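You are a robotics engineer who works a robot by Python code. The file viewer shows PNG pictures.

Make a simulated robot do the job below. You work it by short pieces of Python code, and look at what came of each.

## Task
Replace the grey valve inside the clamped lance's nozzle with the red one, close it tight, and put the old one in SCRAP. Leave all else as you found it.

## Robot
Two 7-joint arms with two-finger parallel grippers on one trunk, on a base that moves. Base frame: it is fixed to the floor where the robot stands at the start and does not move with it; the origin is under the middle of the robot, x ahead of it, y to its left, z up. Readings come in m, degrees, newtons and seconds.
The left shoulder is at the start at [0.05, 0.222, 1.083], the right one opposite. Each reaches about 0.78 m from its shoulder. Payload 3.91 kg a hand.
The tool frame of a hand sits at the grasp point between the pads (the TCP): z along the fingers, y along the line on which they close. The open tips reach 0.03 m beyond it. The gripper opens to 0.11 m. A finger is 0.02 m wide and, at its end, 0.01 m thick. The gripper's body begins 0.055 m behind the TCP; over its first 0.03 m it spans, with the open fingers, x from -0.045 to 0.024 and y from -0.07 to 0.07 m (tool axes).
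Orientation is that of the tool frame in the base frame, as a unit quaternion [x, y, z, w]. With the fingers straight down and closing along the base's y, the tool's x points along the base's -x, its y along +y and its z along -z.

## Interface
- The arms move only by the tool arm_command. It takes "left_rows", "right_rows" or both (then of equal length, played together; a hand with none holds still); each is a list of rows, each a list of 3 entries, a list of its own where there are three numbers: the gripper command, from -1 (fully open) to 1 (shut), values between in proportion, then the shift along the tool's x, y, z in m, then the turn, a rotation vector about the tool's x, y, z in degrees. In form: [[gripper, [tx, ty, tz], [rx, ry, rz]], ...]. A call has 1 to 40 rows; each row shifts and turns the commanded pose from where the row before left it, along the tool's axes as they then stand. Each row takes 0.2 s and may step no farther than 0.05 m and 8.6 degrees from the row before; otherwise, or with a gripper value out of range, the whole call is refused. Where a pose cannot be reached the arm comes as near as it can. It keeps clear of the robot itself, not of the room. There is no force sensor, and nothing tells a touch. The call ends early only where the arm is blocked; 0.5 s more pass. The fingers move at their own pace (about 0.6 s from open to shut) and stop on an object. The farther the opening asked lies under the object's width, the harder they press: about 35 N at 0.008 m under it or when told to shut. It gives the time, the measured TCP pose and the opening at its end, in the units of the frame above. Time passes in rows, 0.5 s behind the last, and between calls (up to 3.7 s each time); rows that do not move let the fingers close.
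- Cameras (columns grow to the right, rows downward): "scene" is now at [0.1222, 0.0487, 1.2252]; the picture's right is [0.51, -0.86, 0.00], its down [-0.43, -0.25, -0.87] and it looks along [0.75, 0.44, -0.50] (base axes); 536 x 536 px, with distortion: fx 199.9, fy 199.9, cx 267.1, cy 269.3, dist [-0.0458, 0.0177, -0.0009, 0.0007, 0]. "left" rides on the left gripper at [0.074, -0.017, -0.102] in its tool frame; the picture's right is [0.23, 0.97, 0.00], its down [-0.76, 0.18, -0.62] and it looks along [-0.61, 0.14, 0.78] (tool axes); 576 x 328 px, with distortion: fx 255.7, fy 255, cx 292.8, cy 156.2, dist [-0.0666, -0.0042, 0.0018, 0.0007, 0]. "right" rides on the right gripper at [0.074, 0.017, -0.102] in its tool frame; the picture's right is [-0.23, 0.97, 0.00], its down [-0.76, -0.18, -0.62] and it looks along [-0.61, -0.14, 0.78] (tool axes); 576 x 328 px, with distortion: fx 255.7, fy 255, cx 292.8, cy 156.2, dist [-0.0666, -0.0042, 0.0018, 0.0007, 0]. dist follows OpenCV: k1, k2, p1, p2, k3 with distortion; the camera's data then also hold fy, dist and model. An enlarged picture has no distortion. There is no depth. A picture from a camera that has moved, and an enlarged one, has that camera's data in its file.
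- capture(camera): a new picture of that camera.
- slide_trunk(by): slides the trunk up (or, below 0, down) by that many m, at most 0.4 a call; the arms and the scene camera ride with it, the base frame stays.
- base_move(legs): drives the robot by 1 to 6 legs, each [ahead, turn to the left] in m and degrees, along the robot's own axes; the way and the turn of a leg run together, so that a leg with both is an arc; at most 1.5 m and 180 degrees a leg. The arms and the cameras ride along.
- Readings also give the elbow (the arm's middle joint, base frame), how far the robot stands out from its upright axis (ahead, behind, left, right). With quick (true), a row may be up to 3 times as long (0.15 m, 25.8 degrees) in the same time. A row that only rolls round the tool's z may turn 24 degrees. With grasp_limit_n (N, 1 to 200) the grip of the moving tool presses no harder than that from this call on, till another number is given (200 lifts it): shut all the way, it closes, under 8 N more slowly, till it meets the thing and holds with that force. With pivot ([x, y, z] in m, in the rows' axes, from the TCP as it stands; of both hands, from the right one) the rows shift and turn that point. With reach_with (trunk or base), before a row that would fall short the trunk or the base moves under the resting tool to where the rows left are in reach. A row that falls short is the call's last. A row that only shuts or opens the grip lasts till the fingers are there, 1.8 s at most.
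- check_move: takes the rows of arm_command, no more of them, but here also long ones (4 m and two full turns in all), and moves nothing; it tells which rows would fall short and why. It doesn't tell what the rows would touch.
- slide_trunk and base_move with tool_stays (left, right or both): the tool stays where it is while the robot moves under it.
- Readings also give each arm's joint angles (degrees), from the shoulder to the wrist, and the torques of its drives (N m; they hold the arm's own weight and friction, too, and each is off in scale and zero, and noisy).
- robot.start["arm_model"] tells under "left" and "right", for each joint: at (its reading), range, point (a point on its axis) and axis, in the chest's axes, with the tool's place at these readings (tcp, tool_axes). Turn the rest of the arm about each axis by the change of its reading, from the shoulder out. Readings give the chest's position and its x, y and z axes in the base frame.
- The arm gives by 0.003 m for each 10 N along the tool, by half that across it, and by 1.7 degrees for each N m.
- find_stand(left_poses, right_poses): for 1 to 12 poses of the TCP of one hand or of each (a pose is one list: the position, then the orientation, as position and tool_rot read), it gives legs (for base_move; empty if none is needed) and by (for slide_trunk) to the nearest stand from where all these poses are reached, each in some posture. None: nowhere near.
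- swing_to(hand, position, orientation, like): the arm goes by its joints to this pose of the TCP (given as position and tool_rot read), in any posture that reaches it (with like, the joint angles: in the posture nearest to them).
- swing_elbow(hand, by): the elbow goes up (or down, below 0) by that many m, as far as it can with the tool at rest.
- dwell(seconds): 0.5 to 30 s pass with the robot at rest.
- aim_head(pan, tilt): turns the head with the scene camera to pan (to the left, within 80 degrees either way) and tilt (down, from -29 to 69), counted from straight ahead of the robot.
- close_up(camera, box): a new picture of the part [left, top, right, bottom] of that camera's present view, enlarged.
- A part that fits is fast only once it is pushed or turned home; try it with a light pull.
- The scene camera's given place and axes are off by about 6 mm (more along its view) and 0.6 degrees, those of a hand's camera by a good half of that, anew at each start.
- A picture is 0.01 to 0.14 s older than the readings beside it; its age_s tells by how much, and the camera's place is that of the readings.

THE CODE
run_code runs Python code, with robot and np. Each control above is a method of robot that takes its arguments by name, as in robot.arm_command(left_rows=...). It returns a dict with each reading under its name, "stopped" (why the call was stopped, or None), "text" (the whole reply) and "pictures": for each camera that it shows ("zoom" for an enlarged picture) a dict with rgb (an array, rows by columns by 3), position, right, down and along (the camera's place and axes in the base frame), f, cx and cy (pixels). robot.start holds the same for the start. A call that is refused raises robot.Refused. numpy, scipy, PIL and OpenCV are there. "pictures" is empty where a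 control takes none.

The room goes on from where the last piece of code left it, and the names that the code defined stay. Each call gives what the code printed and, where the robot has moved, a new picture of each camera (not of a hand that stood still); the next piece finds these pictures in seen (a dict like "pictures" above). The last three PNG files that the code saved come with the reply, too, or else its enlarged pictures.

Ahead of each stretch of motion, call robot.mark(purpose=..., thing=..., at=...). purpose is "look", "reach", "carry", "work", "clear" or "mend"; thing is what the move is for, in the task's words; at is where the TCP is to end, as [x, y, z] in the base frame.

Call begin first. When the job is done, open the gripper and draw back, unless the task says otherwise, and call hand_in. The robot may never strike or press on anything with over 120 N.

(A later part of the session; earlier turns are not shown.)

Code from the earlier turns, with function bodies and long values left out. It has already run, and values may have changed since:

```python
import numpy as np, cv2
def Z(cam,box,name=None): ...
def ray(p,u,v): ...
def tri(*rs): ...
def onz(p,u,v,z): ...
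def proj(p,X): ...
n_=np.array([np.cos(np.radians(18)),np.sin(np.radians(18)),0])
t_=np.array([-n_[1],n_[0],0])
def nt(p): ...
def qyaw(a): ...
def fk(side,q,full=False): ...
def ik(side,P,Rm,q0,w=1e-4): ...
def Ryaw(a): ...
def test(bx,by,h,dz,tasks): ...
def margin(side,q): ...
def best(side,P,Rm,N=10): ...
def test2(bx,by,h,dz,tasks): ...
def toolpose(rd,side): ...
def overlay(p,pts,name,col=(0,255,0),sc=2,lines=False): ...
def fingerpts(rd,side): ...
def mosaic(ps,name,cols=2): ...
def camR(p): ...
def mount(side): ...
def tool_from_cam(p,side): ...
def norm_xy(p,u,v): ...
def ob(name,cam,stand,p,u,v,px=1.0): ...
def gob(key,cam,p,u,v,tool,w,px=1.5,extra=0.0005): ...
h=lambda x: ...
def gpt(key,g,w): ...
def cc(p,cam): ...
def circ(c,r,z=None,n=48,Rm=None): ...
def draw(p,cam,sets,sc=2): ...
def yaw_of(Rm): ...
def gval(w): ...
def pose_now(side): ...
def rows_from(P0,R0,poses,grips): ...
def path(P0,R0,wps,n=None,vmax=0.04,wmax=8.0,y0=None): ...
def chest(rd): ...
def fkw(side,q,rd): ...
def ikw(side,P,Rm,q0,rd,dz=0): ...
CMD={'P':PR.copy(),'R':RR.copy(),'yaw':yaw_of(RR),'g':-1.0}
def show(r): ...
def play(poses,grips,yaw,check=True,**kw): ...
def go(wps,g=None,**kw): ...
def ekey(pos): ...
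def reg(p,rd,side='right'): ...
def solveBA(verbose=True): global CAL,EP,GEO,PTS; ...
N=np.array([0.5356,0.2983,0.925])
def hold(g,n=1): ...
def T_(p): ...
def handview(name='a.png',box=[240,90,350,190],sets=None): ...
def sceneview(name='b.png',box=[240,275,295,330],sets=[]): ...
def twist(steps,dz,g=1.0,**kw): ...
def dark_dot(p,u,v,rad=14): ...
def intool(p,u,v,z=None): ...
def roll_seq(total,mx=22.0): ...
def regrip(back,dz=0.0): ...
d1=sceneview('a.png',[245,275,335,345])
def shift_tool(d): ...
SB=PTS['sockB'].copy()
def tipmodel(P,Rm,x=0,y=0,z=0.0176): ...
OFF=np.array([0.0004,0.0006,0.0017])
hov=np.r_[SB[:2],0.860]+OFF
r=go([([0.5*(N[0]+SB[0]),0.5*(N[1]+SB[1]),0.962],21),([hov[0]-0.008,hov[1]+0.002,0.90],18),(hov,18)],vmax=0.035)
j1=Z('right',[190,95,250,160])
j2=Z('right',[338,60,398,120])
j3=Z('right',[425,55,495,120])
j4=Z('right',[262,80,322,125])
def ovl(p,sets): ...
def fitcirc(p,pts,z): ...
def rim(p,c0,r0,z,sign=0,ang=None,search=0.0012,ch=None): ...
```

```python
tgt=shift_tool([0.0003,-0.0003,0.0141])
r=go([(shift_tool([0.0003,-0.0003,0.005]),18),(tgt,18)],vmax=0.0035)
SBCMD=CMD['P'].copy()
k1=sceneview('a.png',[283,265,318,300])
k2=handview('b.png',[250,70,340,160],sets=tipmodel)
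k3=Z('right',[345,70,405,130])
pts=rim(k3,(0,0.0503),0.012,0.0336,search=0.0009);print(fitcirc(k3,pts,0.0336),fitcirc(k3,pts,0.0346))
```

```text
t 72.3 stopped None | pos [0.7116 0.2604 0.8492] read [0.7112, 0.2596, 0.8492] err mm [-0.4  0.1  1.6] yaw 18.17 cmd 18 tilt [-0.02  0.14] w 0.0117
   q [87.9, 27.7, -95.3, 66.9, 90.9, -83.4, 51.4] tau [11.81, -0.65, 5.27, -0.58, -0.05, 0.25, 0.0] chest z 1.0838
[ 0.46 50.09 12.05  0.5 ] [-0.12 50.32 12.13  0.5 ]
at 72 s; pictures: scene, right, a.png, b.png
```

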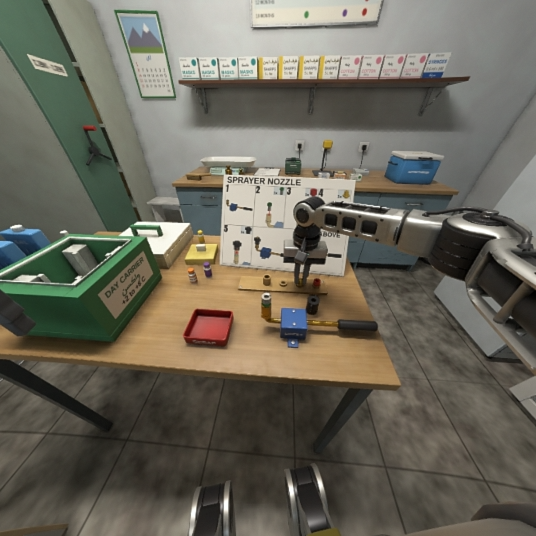

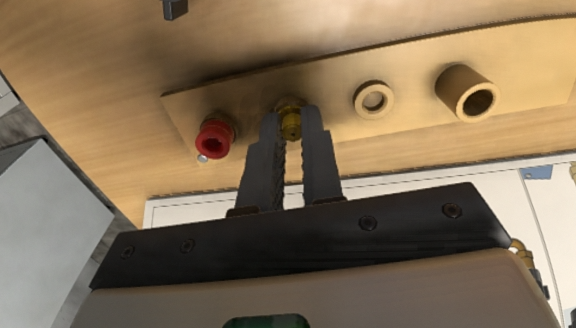

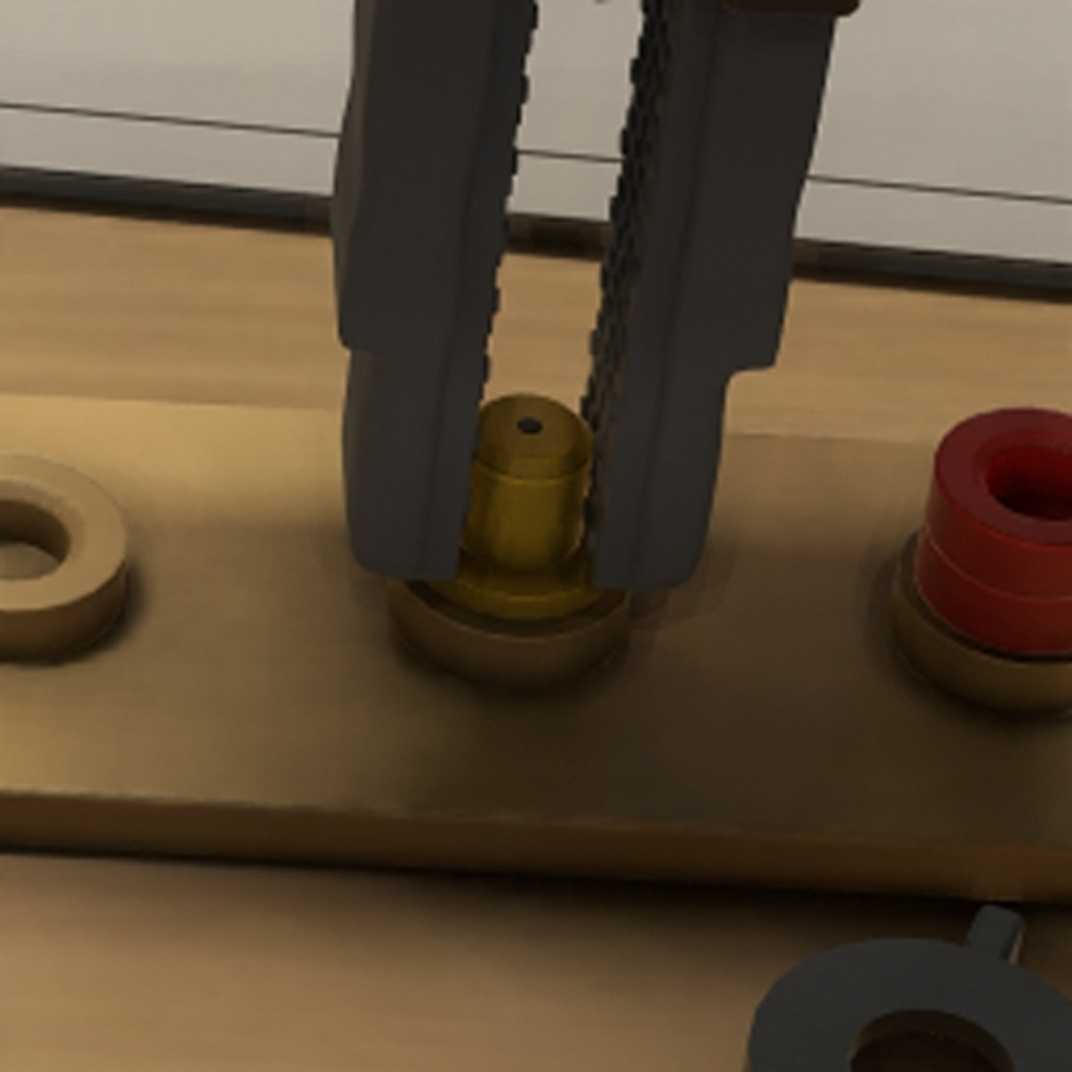

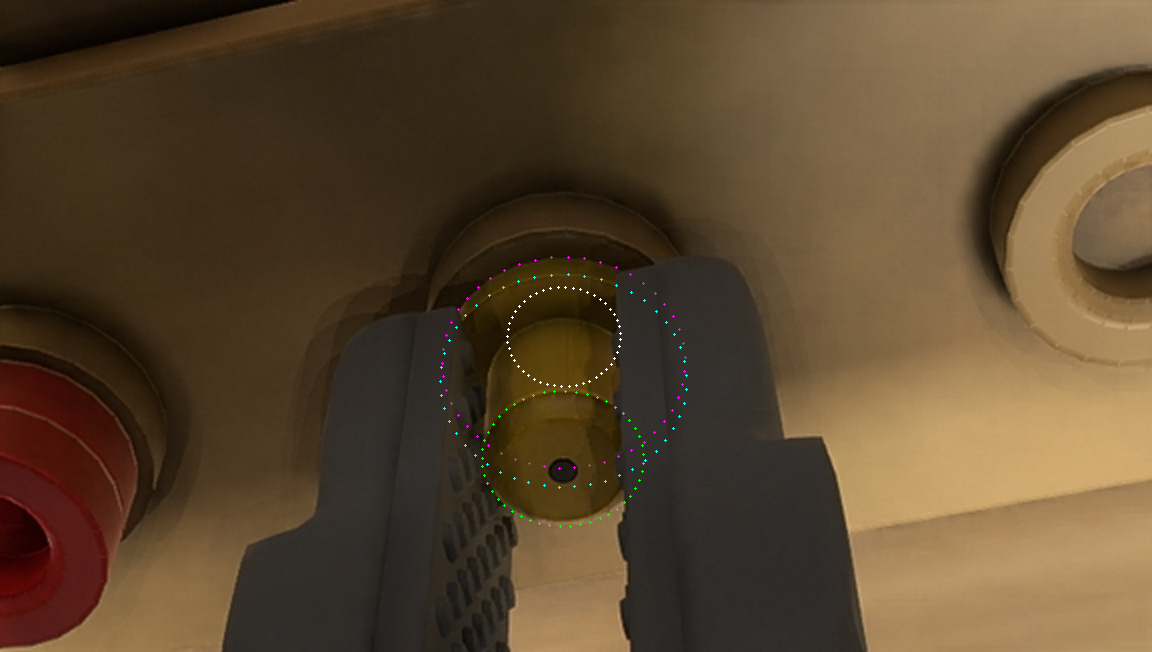

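```python
robot.mark(purpose='clear',thing='yellow nozzle tip',at=[SB[0],SB[1],0.90])
P=CMD['P']+[0,0,0.0015]
r=play([(P,CMD['R']),(P,CMD['R'])],[1.0,gval(0.034)],18)
SBCMD=CMD['P'].copy()
k4=handview('c.png',[250,70,340,160],sets=tipmodel)
robot.mark(purpose='reach',thing='grey valve',at=[N[0],N[1],0.928])
NC=np.array([0.5357,0.2979])  # commanded xy that puts the tool on the nozzle axis
ps=path(CMD['P'],CMD['R'],[(CMD['P']+[0,0,0.03],18),([SB[0]-0.015,SB[1]+0.003,0.925],18),([0.60,0.284,0.966],22),([NC[0]+0.008,NC[1]-0.002,0.964],24),([NC[0],NC[1],0.950],24)],y0=18,vmax=0.035)
print(len(ps))
r=play(ps,[gval(0.034)]*4+[gval(0.04)]*(len(ps)-4),24)
l1=sceneview('a.png',[245,270,325,330])
l2=handview('b.png',[250,70,340,160])
```

```text
t 73.0 stopped None | pos [0.7111 0.2597 0.8468] read [0.7108, 0.2602, 0.8478] err mm [-0.8 -0.6 -2.3] yaw 18.3 cmd 18 tilt [-0.16 -0.01] w 0.0338
   q [87.8, 27.7, -95.3, 67.0, 90.8, -83.3, 51.4] tau [14.25, 0.75, 6.86, -0.01, -0.02, 0.07, 0.06] chest z 1.0837
9
t 75.2 stopped None | pos [0.5341 0.2972 0.9469] read [0.5345, 0.2975, 0.9466] err mm [-1.6 -0.7 -3.1] yaw 23.65 cmd 24 tilt [ 0.29 -0.19] w 0.04
   q [99.0, 24.0, -90.6, 98.5, 98.4, -92.1, 81.2] tau [11.66, -0.17, 7.13, -1.5, -0.07, 0.13, 0.03] chest z 1.0811
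at 75 s; pictures: scene, right, c.png, a.png, b.png
```

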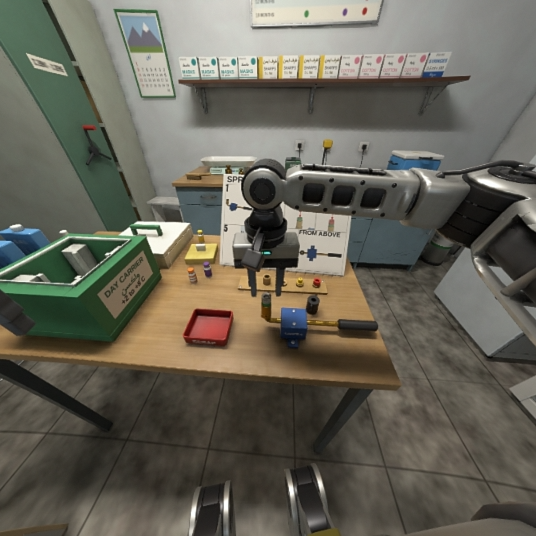

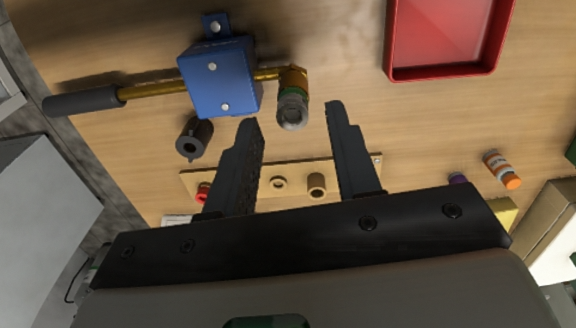

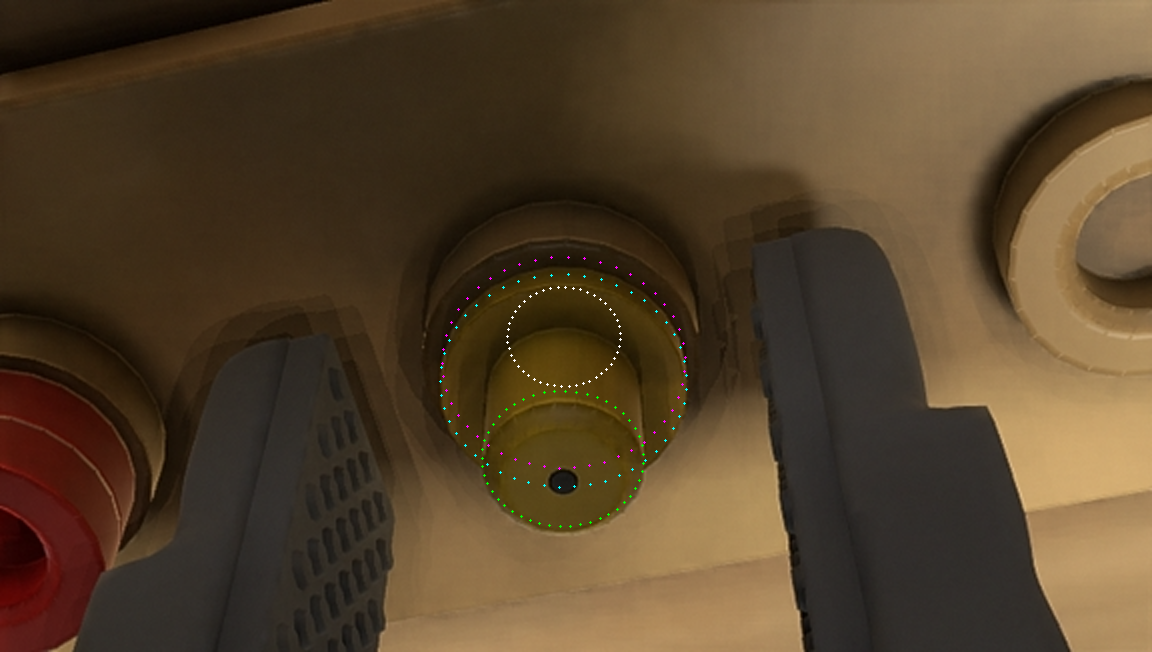

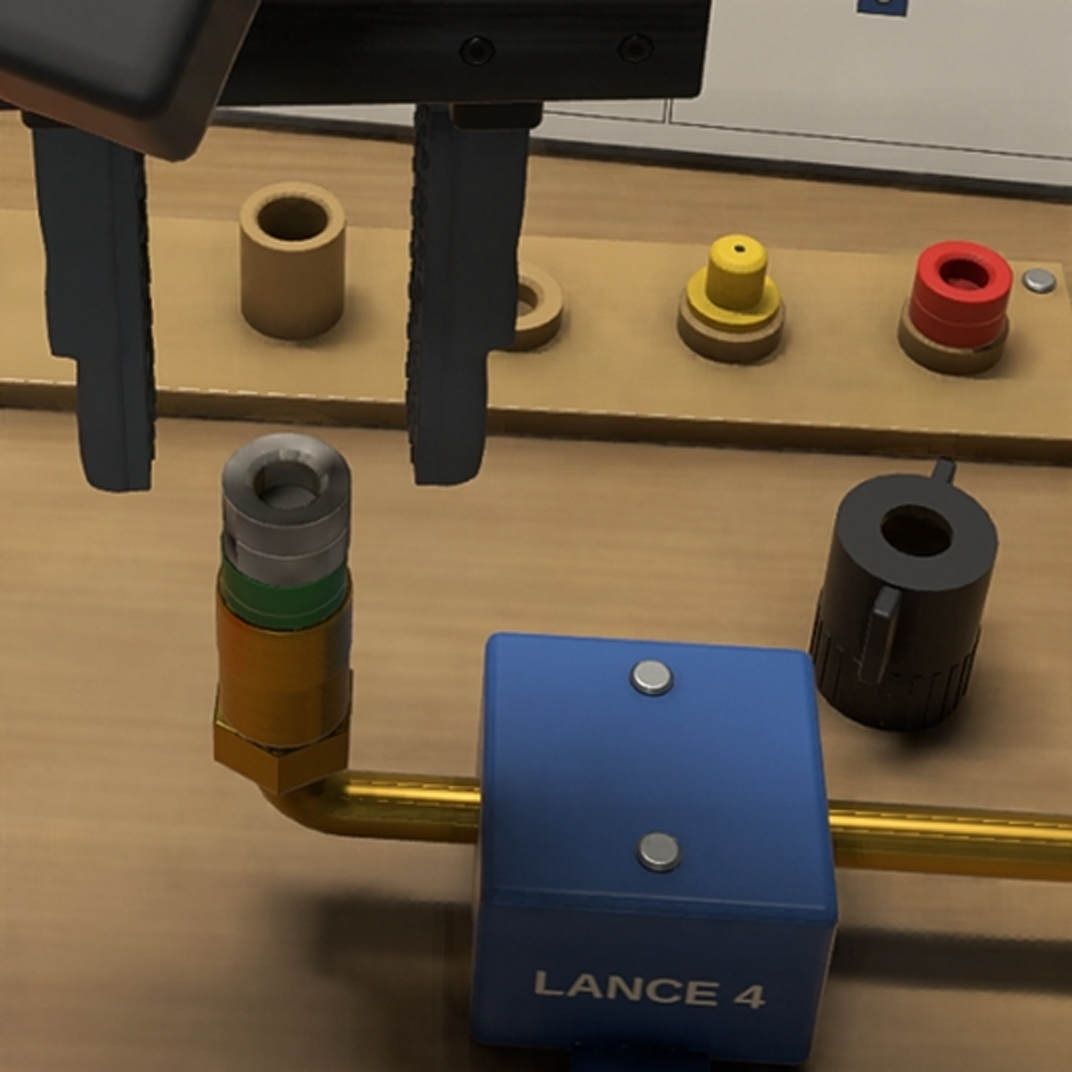

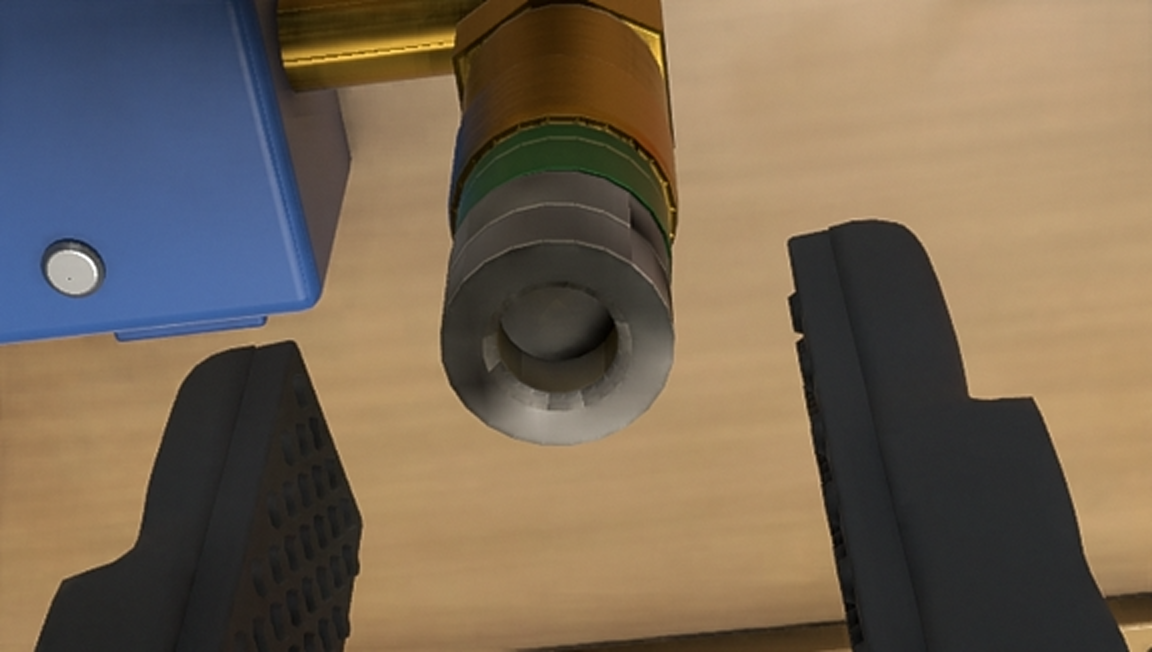

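```python
pts=rim(l2,(0,-0.0004),0.0105,0.0378,search=0.0008)
for z in (0.037,0.038,0.039): print(z,fitcirc(l2,pts,z))
c_=fitcirc(l2,pts,0.0383)/1000
tgt=shift_tool([c_[0],c_[1],0.0383-0.0195]);print(tgt)
ps=path(CMD['P'],CMD['R'],[(tgt,24)],y0=24,vmax=0.006)
r=play(ps+[ps[-1]],[gval(0.04)]*len(ps)+[1.0],24)
VCMD=CMD['P'].copy()
def valvemodel(P,Rm,x=0,y=0,z=0.0195):
    f=lambda r_,dz:circ(P+Rm@[x,y,z+dz],r_,Rm=Rm)
    return [f(0.0105,0),f(0.0105,0.014)]
m1=sceneview('a.png',[245,275,290,320])
m2=handview('b.png',[250,70,340,160],sets=valvemodel)
```

```text
0.037 [ 0.07 -0.57 10.32  0.19]
0.038 [-0.5  -0.71 10.39  0.19]
0.039 [-1.06 -0.85 10.46  0.19]
[0.5366 0.2975 0.9312]
t 77.2 stopped None | pos [0.5356 0.297  0.9285] read [0.5363, 0.2972, 0.9279] err mm [-1.  -0.5 -2.7] yaw 24.24 cmd 24 tilt [ 0.01 -0.14] w 0.0202
   q [97.0, 24.4, -91.6, 98.9, 96.4, -90.5, 80.6] tau [11.75, 0.74, 7.26, -0.52, -0.04, 0.08, 0.08] chest z 1.0811
at 77 s; pictures: scene, right, a.png, b.png
```

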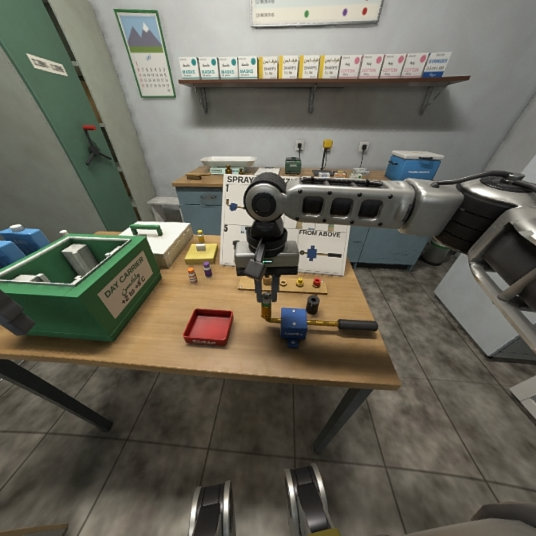

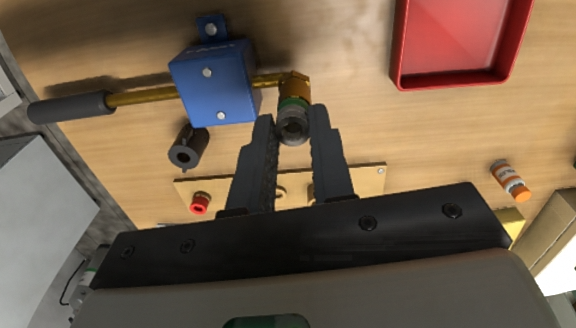

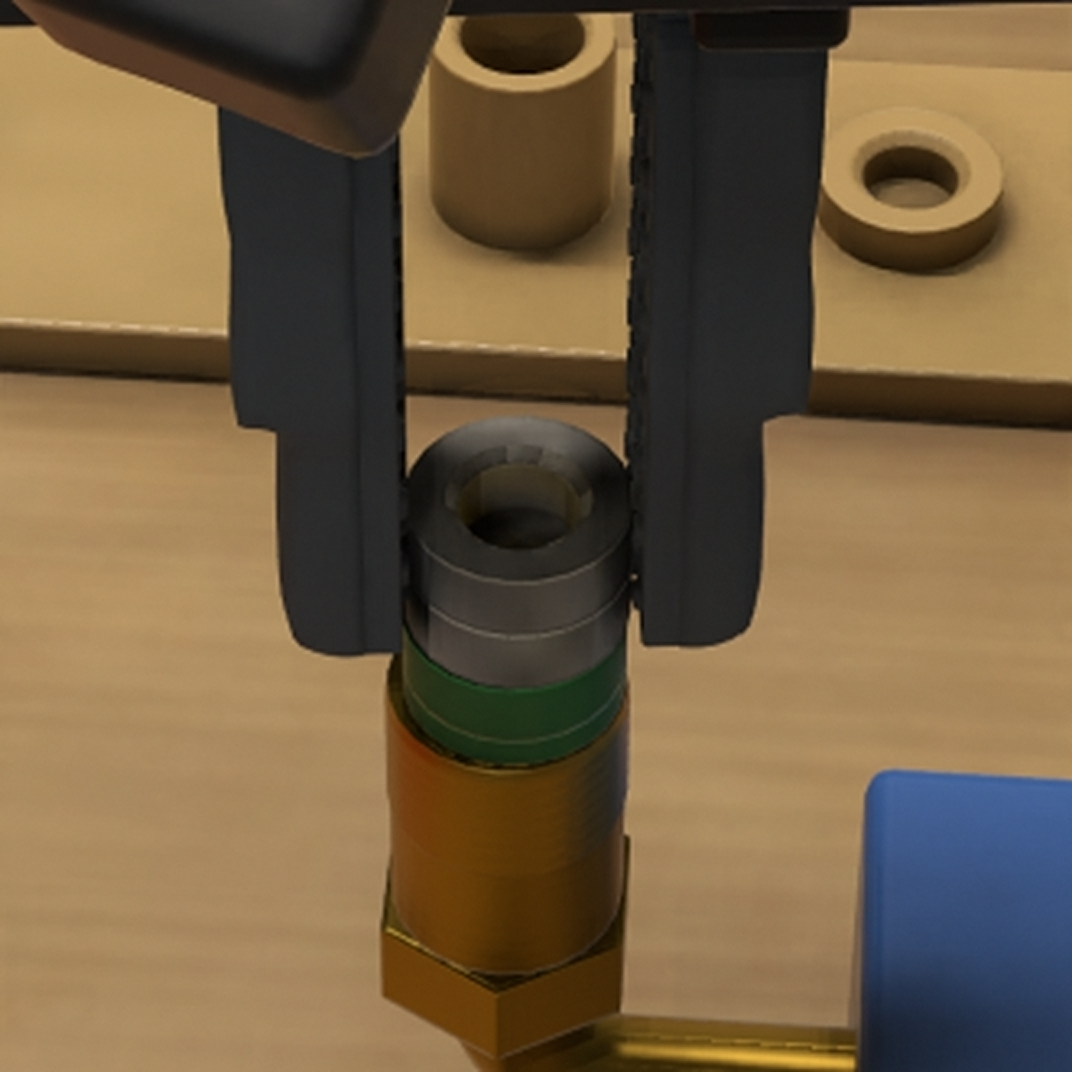

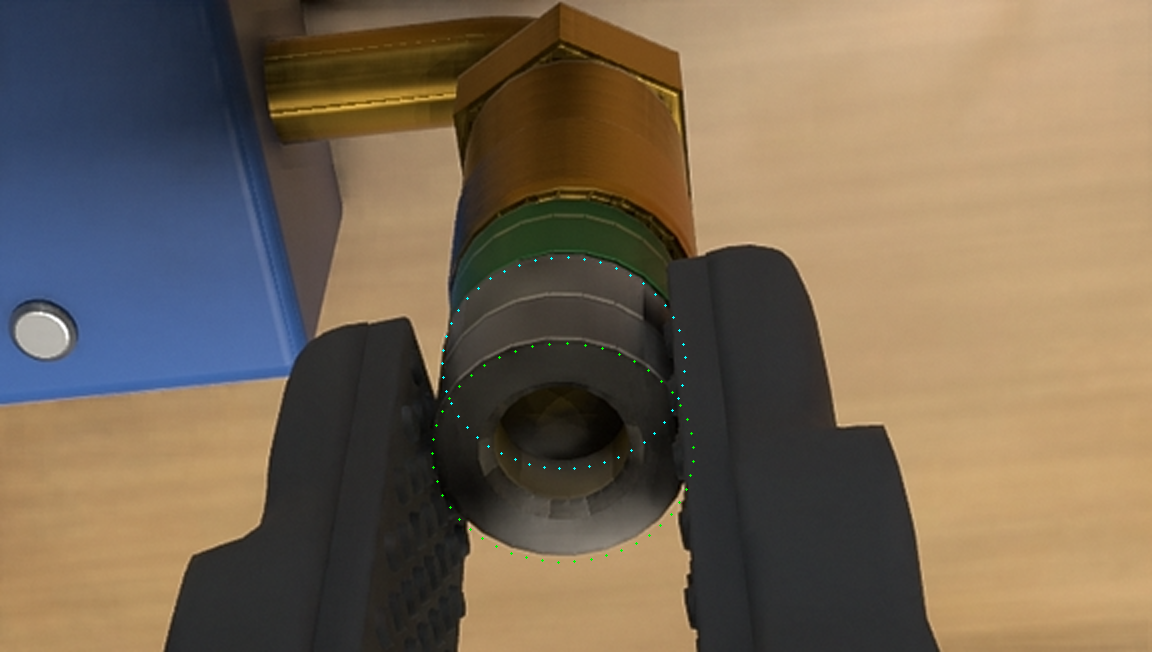

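```python
robot.mark(purpose='carry',thing='grey valve',at=[0.472,0.412,0.85])
P1=shift_tool([0,0.0006,0]);VCMD=P1.copy()
ps=[(P1+[0,0,z],CMD['R']) for z in (0.0005,0.002,0.005,0.009,0.014,0.020,0.025,0.028)]
r=play(ps,1.0,24)
n1=sceneview('a.png',[245,275,290,320])
n2=handview('b.png',[250,60,340,150],sets=valvemodel)
n3=sceneview('c.png',[175,295,245,360])
n4=Z('right',[375,0,540,100])
```

```text
t 79.2 stopped None | pos [0.5366 0.2979 0.9571] read [0.5365, 0.2976, 0.9576] err mm [ 0.3 -0.1 -2.1] yaw 24.23 cmd 24 tilt [ 0.03 -0.28] w 0.0199
   q [99.4, 23.9, -89.3, 97.5, 99.0, -93.5, 80.0] tau [12.11, -0.28, 7.39, -1.35, 0.01, -0.03, 0.02] chest z 1.0811
at 79 s; pictures: scene, right, a.png, b.png, c.png
```

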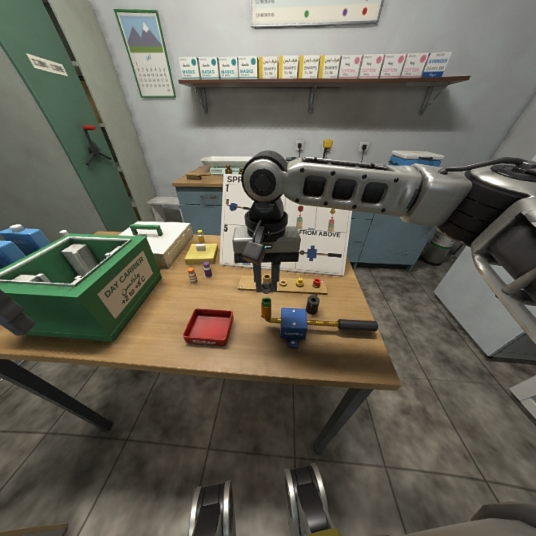

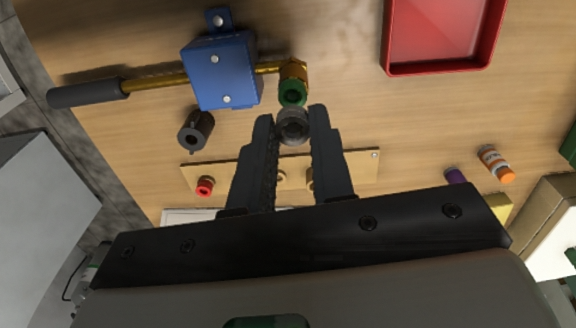

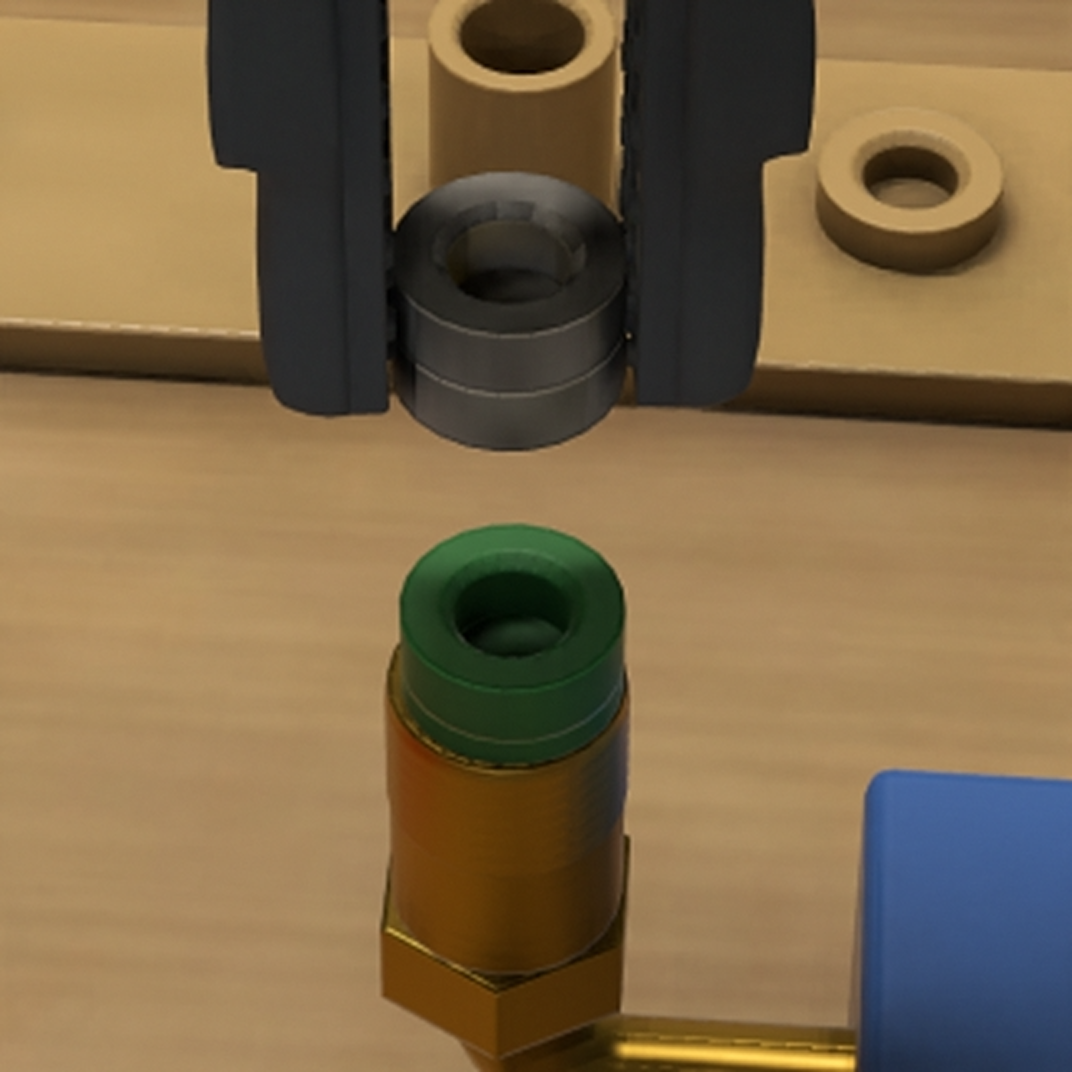

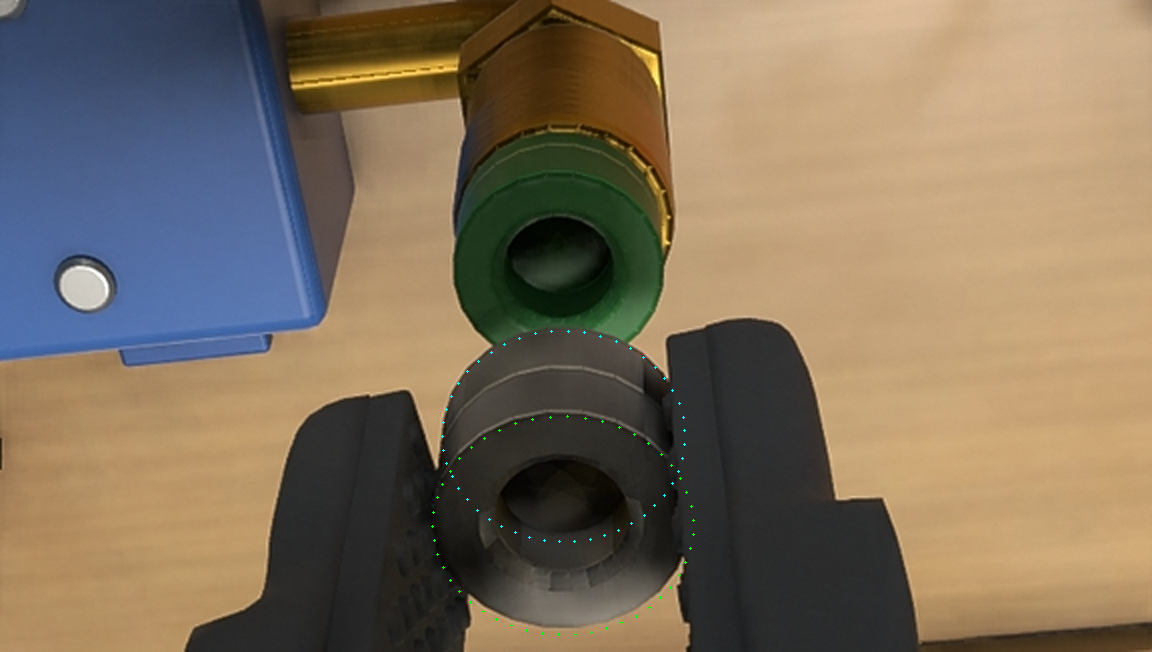

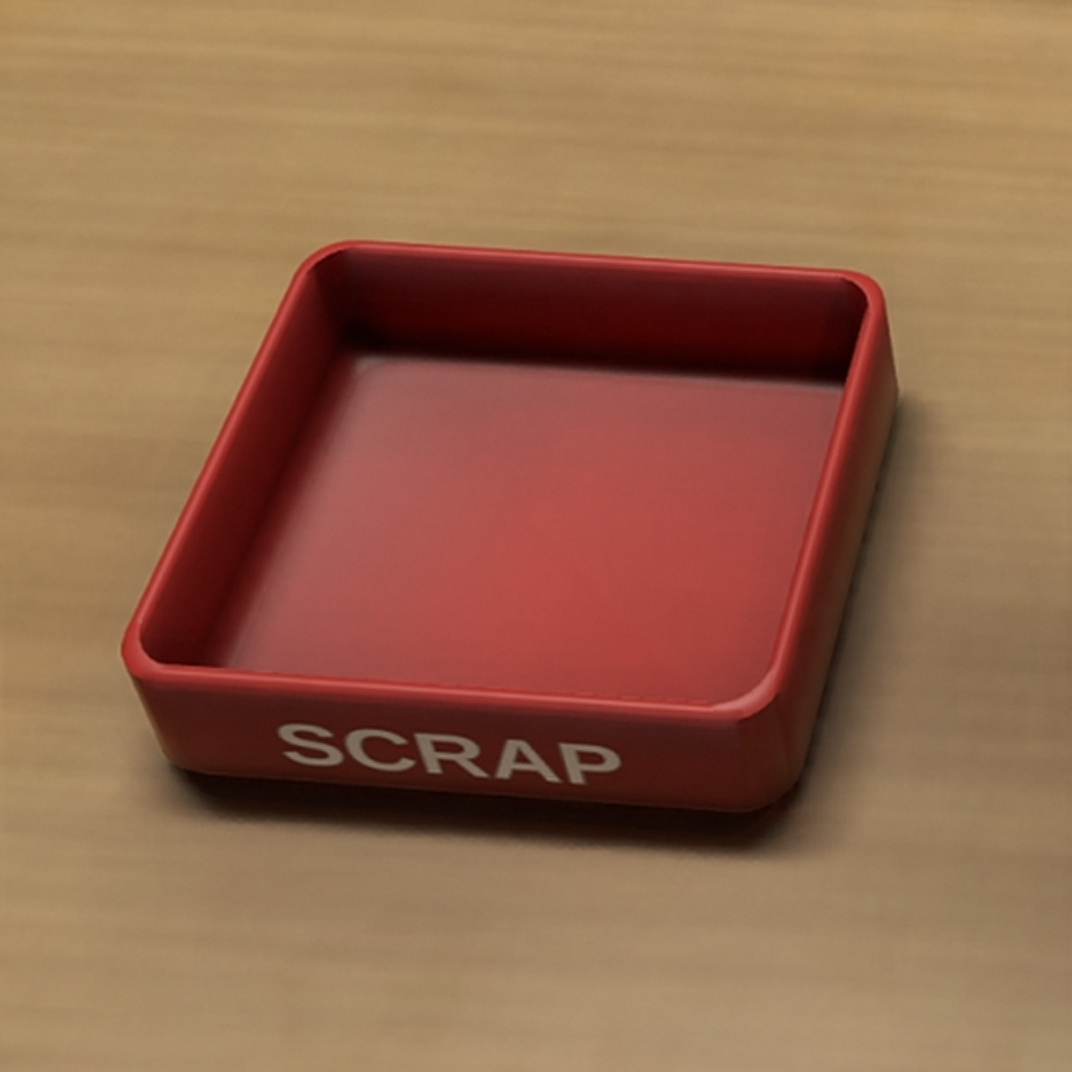

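```python
q3=cc(n3,'scene');Rr=cc(seen['right'],'right')
print(tri(ray(q3,h(875),h(275)),ray(Rr,385,74)),tri(ray(q3,h(322),h(245)),ray(Rr,490,69)))
for z in (0.825,0.83):
    C=np.array([onz(q3,h(u),h(v),z) for u,v in [(312,238),(888,270),(775,722),(113,668)]]);print(z,[nt(c) for c in C],C.mean(0))
print('near bottom',nt(onz(q3,h(460),h(795),0.80)),'floor far',nt(onz(q3,h(600),h(368),0.803)))
pts=rim(n2,(0,-0.0005),0.0105,0.0625,search=0.0009,ang=np.arange(-110,111,10))
for z in (0.0615,0.0625,0.0635): print(z,fitcirc(n2,pts,z))
pts=rim(n2,(0,0),0.0104,0.020,search=0.0006,ang=np.r_[np.arange(-55,56,10),np.arange(140,221,10)])
for z in (0.019,0.020,0.021): print('grey',z,fitcirc(n2,pts,z))
```

```text
(array([0.5236, 0.3821, 0.8341]), [0.0022, 0.0022]) (array([0.497 , 0.4758, 0.8311]), [0.0009, 0.0009])
0.825 [array([0.6253, 0.3035, 0.825 ]), array([0.6256, 0.2045, 0.825 ]), array([0.5406, 0.2034, 0.825 ]), array([0.5422, 0.3033, 0.825 ])] [0.4765 0.4216 0.825 ]
0.83 [array([0.6212, 0.3009, 0.83  ]), array([0.6215, 0.2031, 0.83  ]), array([0.5375, 0.2021, 0.83  ]), array([0.5391, 0.3006, 0.83  ])] [0.4737 0.4185 0.83  ]
near bottom [0.5403 0.2551 0.8   ] floor far [0.6189 0.2555 0.803 ]
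0.0615 [ 1.58 -0.19 10.29  0.21]
0.0625 [ 1.11 -0.3  10.36  0.21]
0.0635 [ 0.63 -0.42 10.42  0.22]
grey 0.019 [ 0.83  0.06 10.28  0.09]
grey 0.02 [ 0.18 -0.1  10.37  0.09]
grey 0.021 [-0.46 -0.25 10.45  0.09]
at 79 s; pictures: none, as the robot has not moved
```

```python
SC=(0.583*n_+0.250*t_)[:2]
ps=path(CMD['P'],CMD['R'],[([0.505,0.362,0.95],22),([SC[0]+0.003,SC[1]-0.006,0.895],20),([SC[0],SC[1],0.862],20)],y0=24,vmax=0.026)
ps+=[(np.r_[SC,z],Ryaw(20)) for z in (0.854,0.850,0.848)]
print(len(ps))
r=play(ps,1.0,20)
o1=sceneview('a.png',[175,290,245,360])
o2=handview('b.png',[220,50,370,190])
```

```text
11
t 81.7 stopped None | pos [0.4756 0.4178 0.8455] read [0.4767, 0.4176, 0.8466] err mm [-1.6 -0.1 -2.5] yaw 20.19 cmd 20 tilt [-0.09  0.17] w 0.0199
   q [88.3, -1.5, -97.4, 75.0, 90.3, -82.3, 86.7] tau [12.32, -0.5, 6.86, -0.58, -0.09, 0.08, 0.08] chest z 1.0855
at 82 s; pictures: scene, right, a.png, b.png
```

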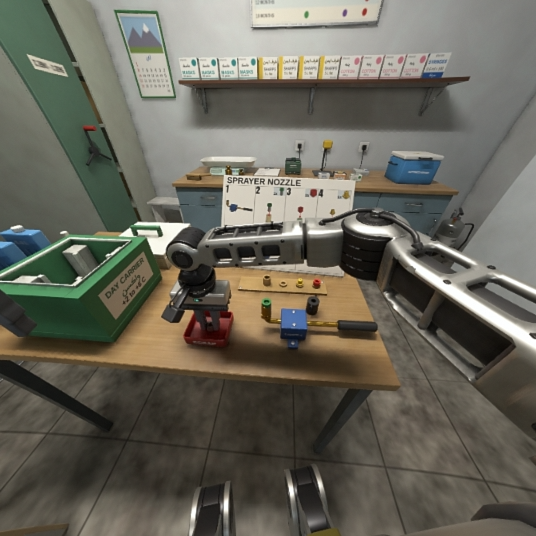

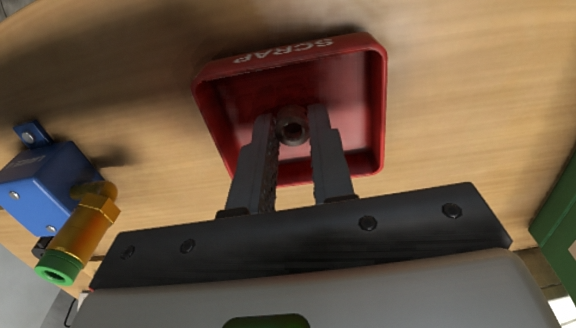

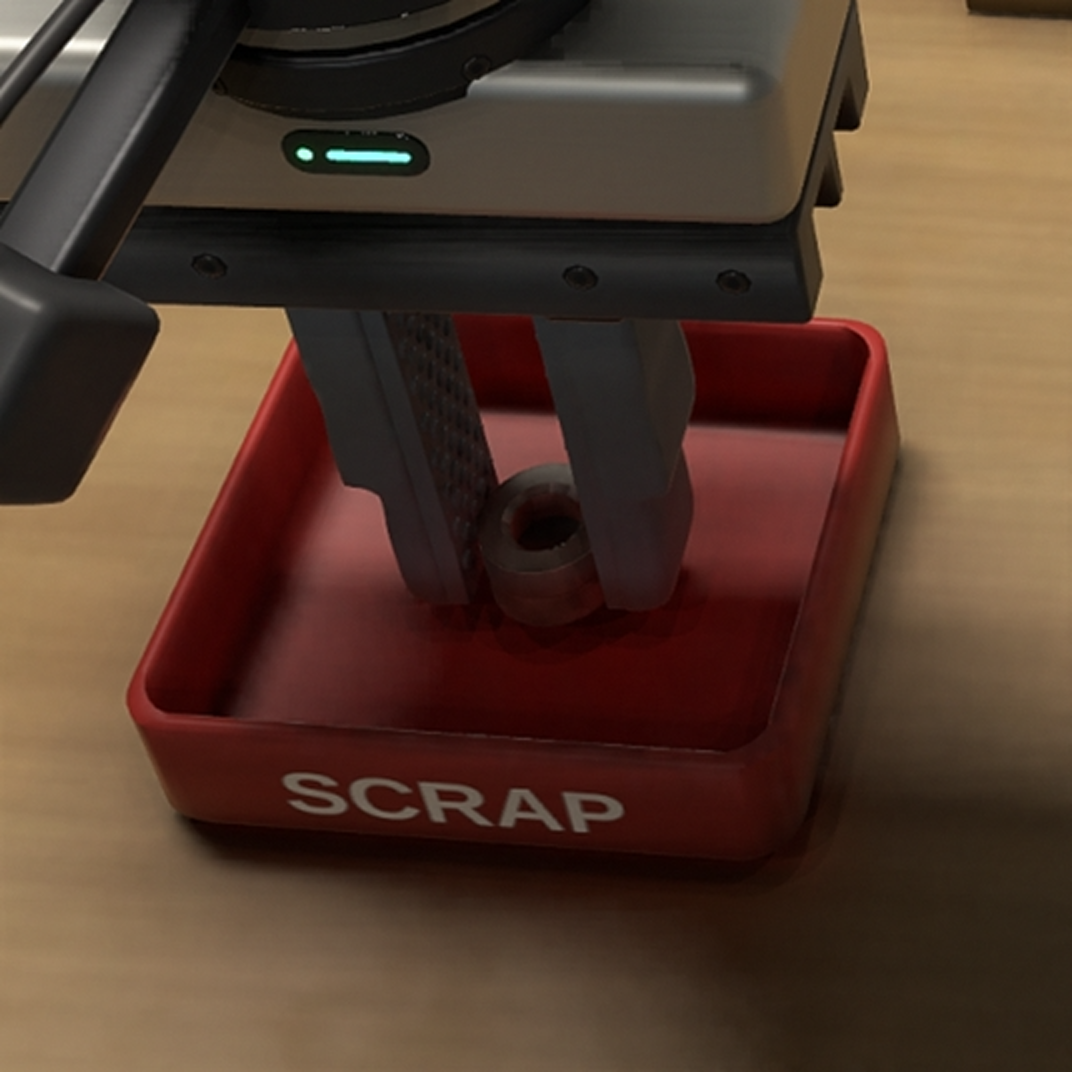

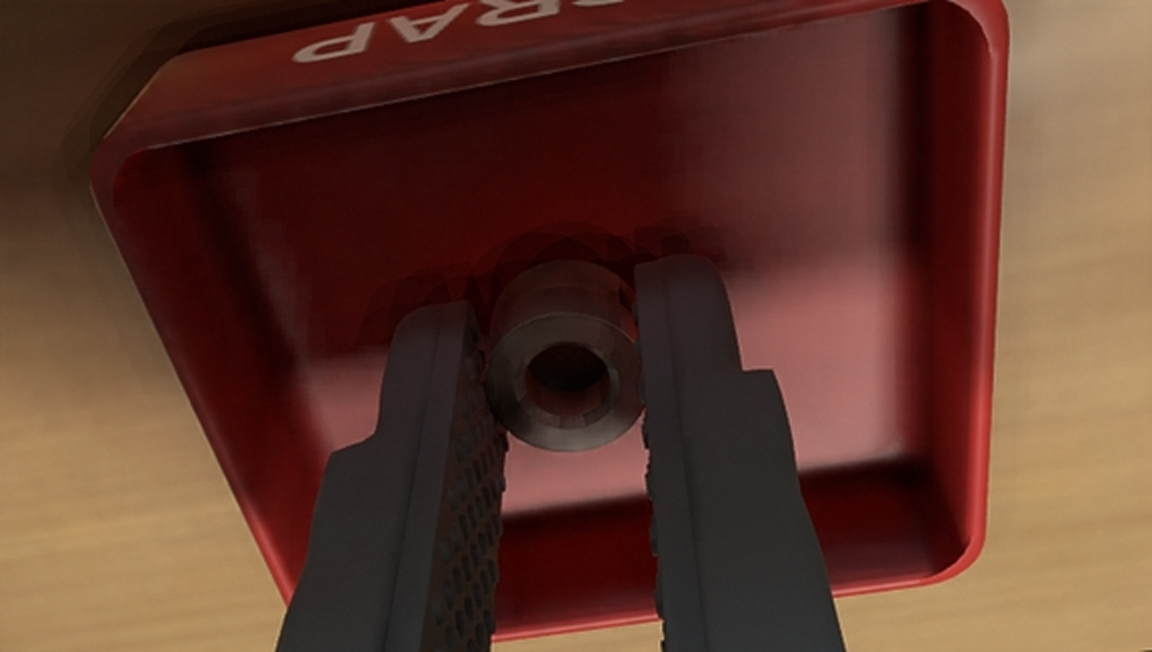

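```python
robot.mark(purpose='clear',thing='grey valve in SCRAP',at=[SC[0],SC[1],0.92])
P=CMD['P']-[0,0,0.0015]
r=play([(P,CMD['R']),(P,CMD['R'])],[1.0,gval(0.04)],20)
RC=(SBCMD-0.0503*t_)[:2];print(RC)
robot.mark(purpose='reach',thing='red valve',at=[RC[0],RC[1],0.847])
ps=path(CMD['P'],CMD['R'],[([SC[0],SC[1],0.885],20),([SC[0]+0.025,SC[1]-0.012,0.94],20),([0.62,0.31,0.955],19),([RC[0]-0.012,RC[1]+0.011,0.915],18),([RC[0],RC[1],0.876],18)],y0=20,vmax=0.034)
ps+=[(np.r_[RC,z],Ryaw(18)) for z in (0.870,0.868)]
print(len(ps))
r=play(ps,gval(0.04),18)
p1=sceneview('a.png',[175,255,335,360])
p2=handview('b.png',[250,70,340,160])
pts=rim(p2,(0,0),0.0105,0.038,search=0.0012)
for z in (0.037,0.038,0.039): print(z,fitcirc(p2,pts,z))
```

```text
t 82.4 stopped None | pos [0.476  0.4177 0.844 ] read [0.4767, 0.417, 0.8437] err mm [-1.2 -0.3 -2.5] yaw 20.23 cmd 20 tilt [-0.09  0.08] w 0.0402
   q [88.2, -1.5, -97.4, 74.9, 90.2, -82.2, 86.7] tau [12.41, -0.57, 7.01, -0.32, 0.01, 0.08, 0.09] chest z 1.0855
[0.7275 0.2125]
16
t 85.9 stopped None | pos [0.7248 0.2132 0.8665] read [0.7274, 0.211, 0.8642] err mm [-2.7  0.7 -1.5] yaw 17.89 cmd 18 tilt [-0.07 -0.03] w 0.0402
   q [89.2, 35.8, -93.8, 72.5, 90.6, -85.7, 49.0] tau [13.57, 0.6, 6.78, 0.04, -0.13, 0.11, 0.12] chest z 1.0815
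0.037 [ 0.79  0.12 10.44  0.22]
0.038 [ 0.23 -0.02 10.51  0.22]
0.039 [-0.33 -0.15 10.59  0.22]
at 86 s; pictures: scene, right, a.png, b.png
```

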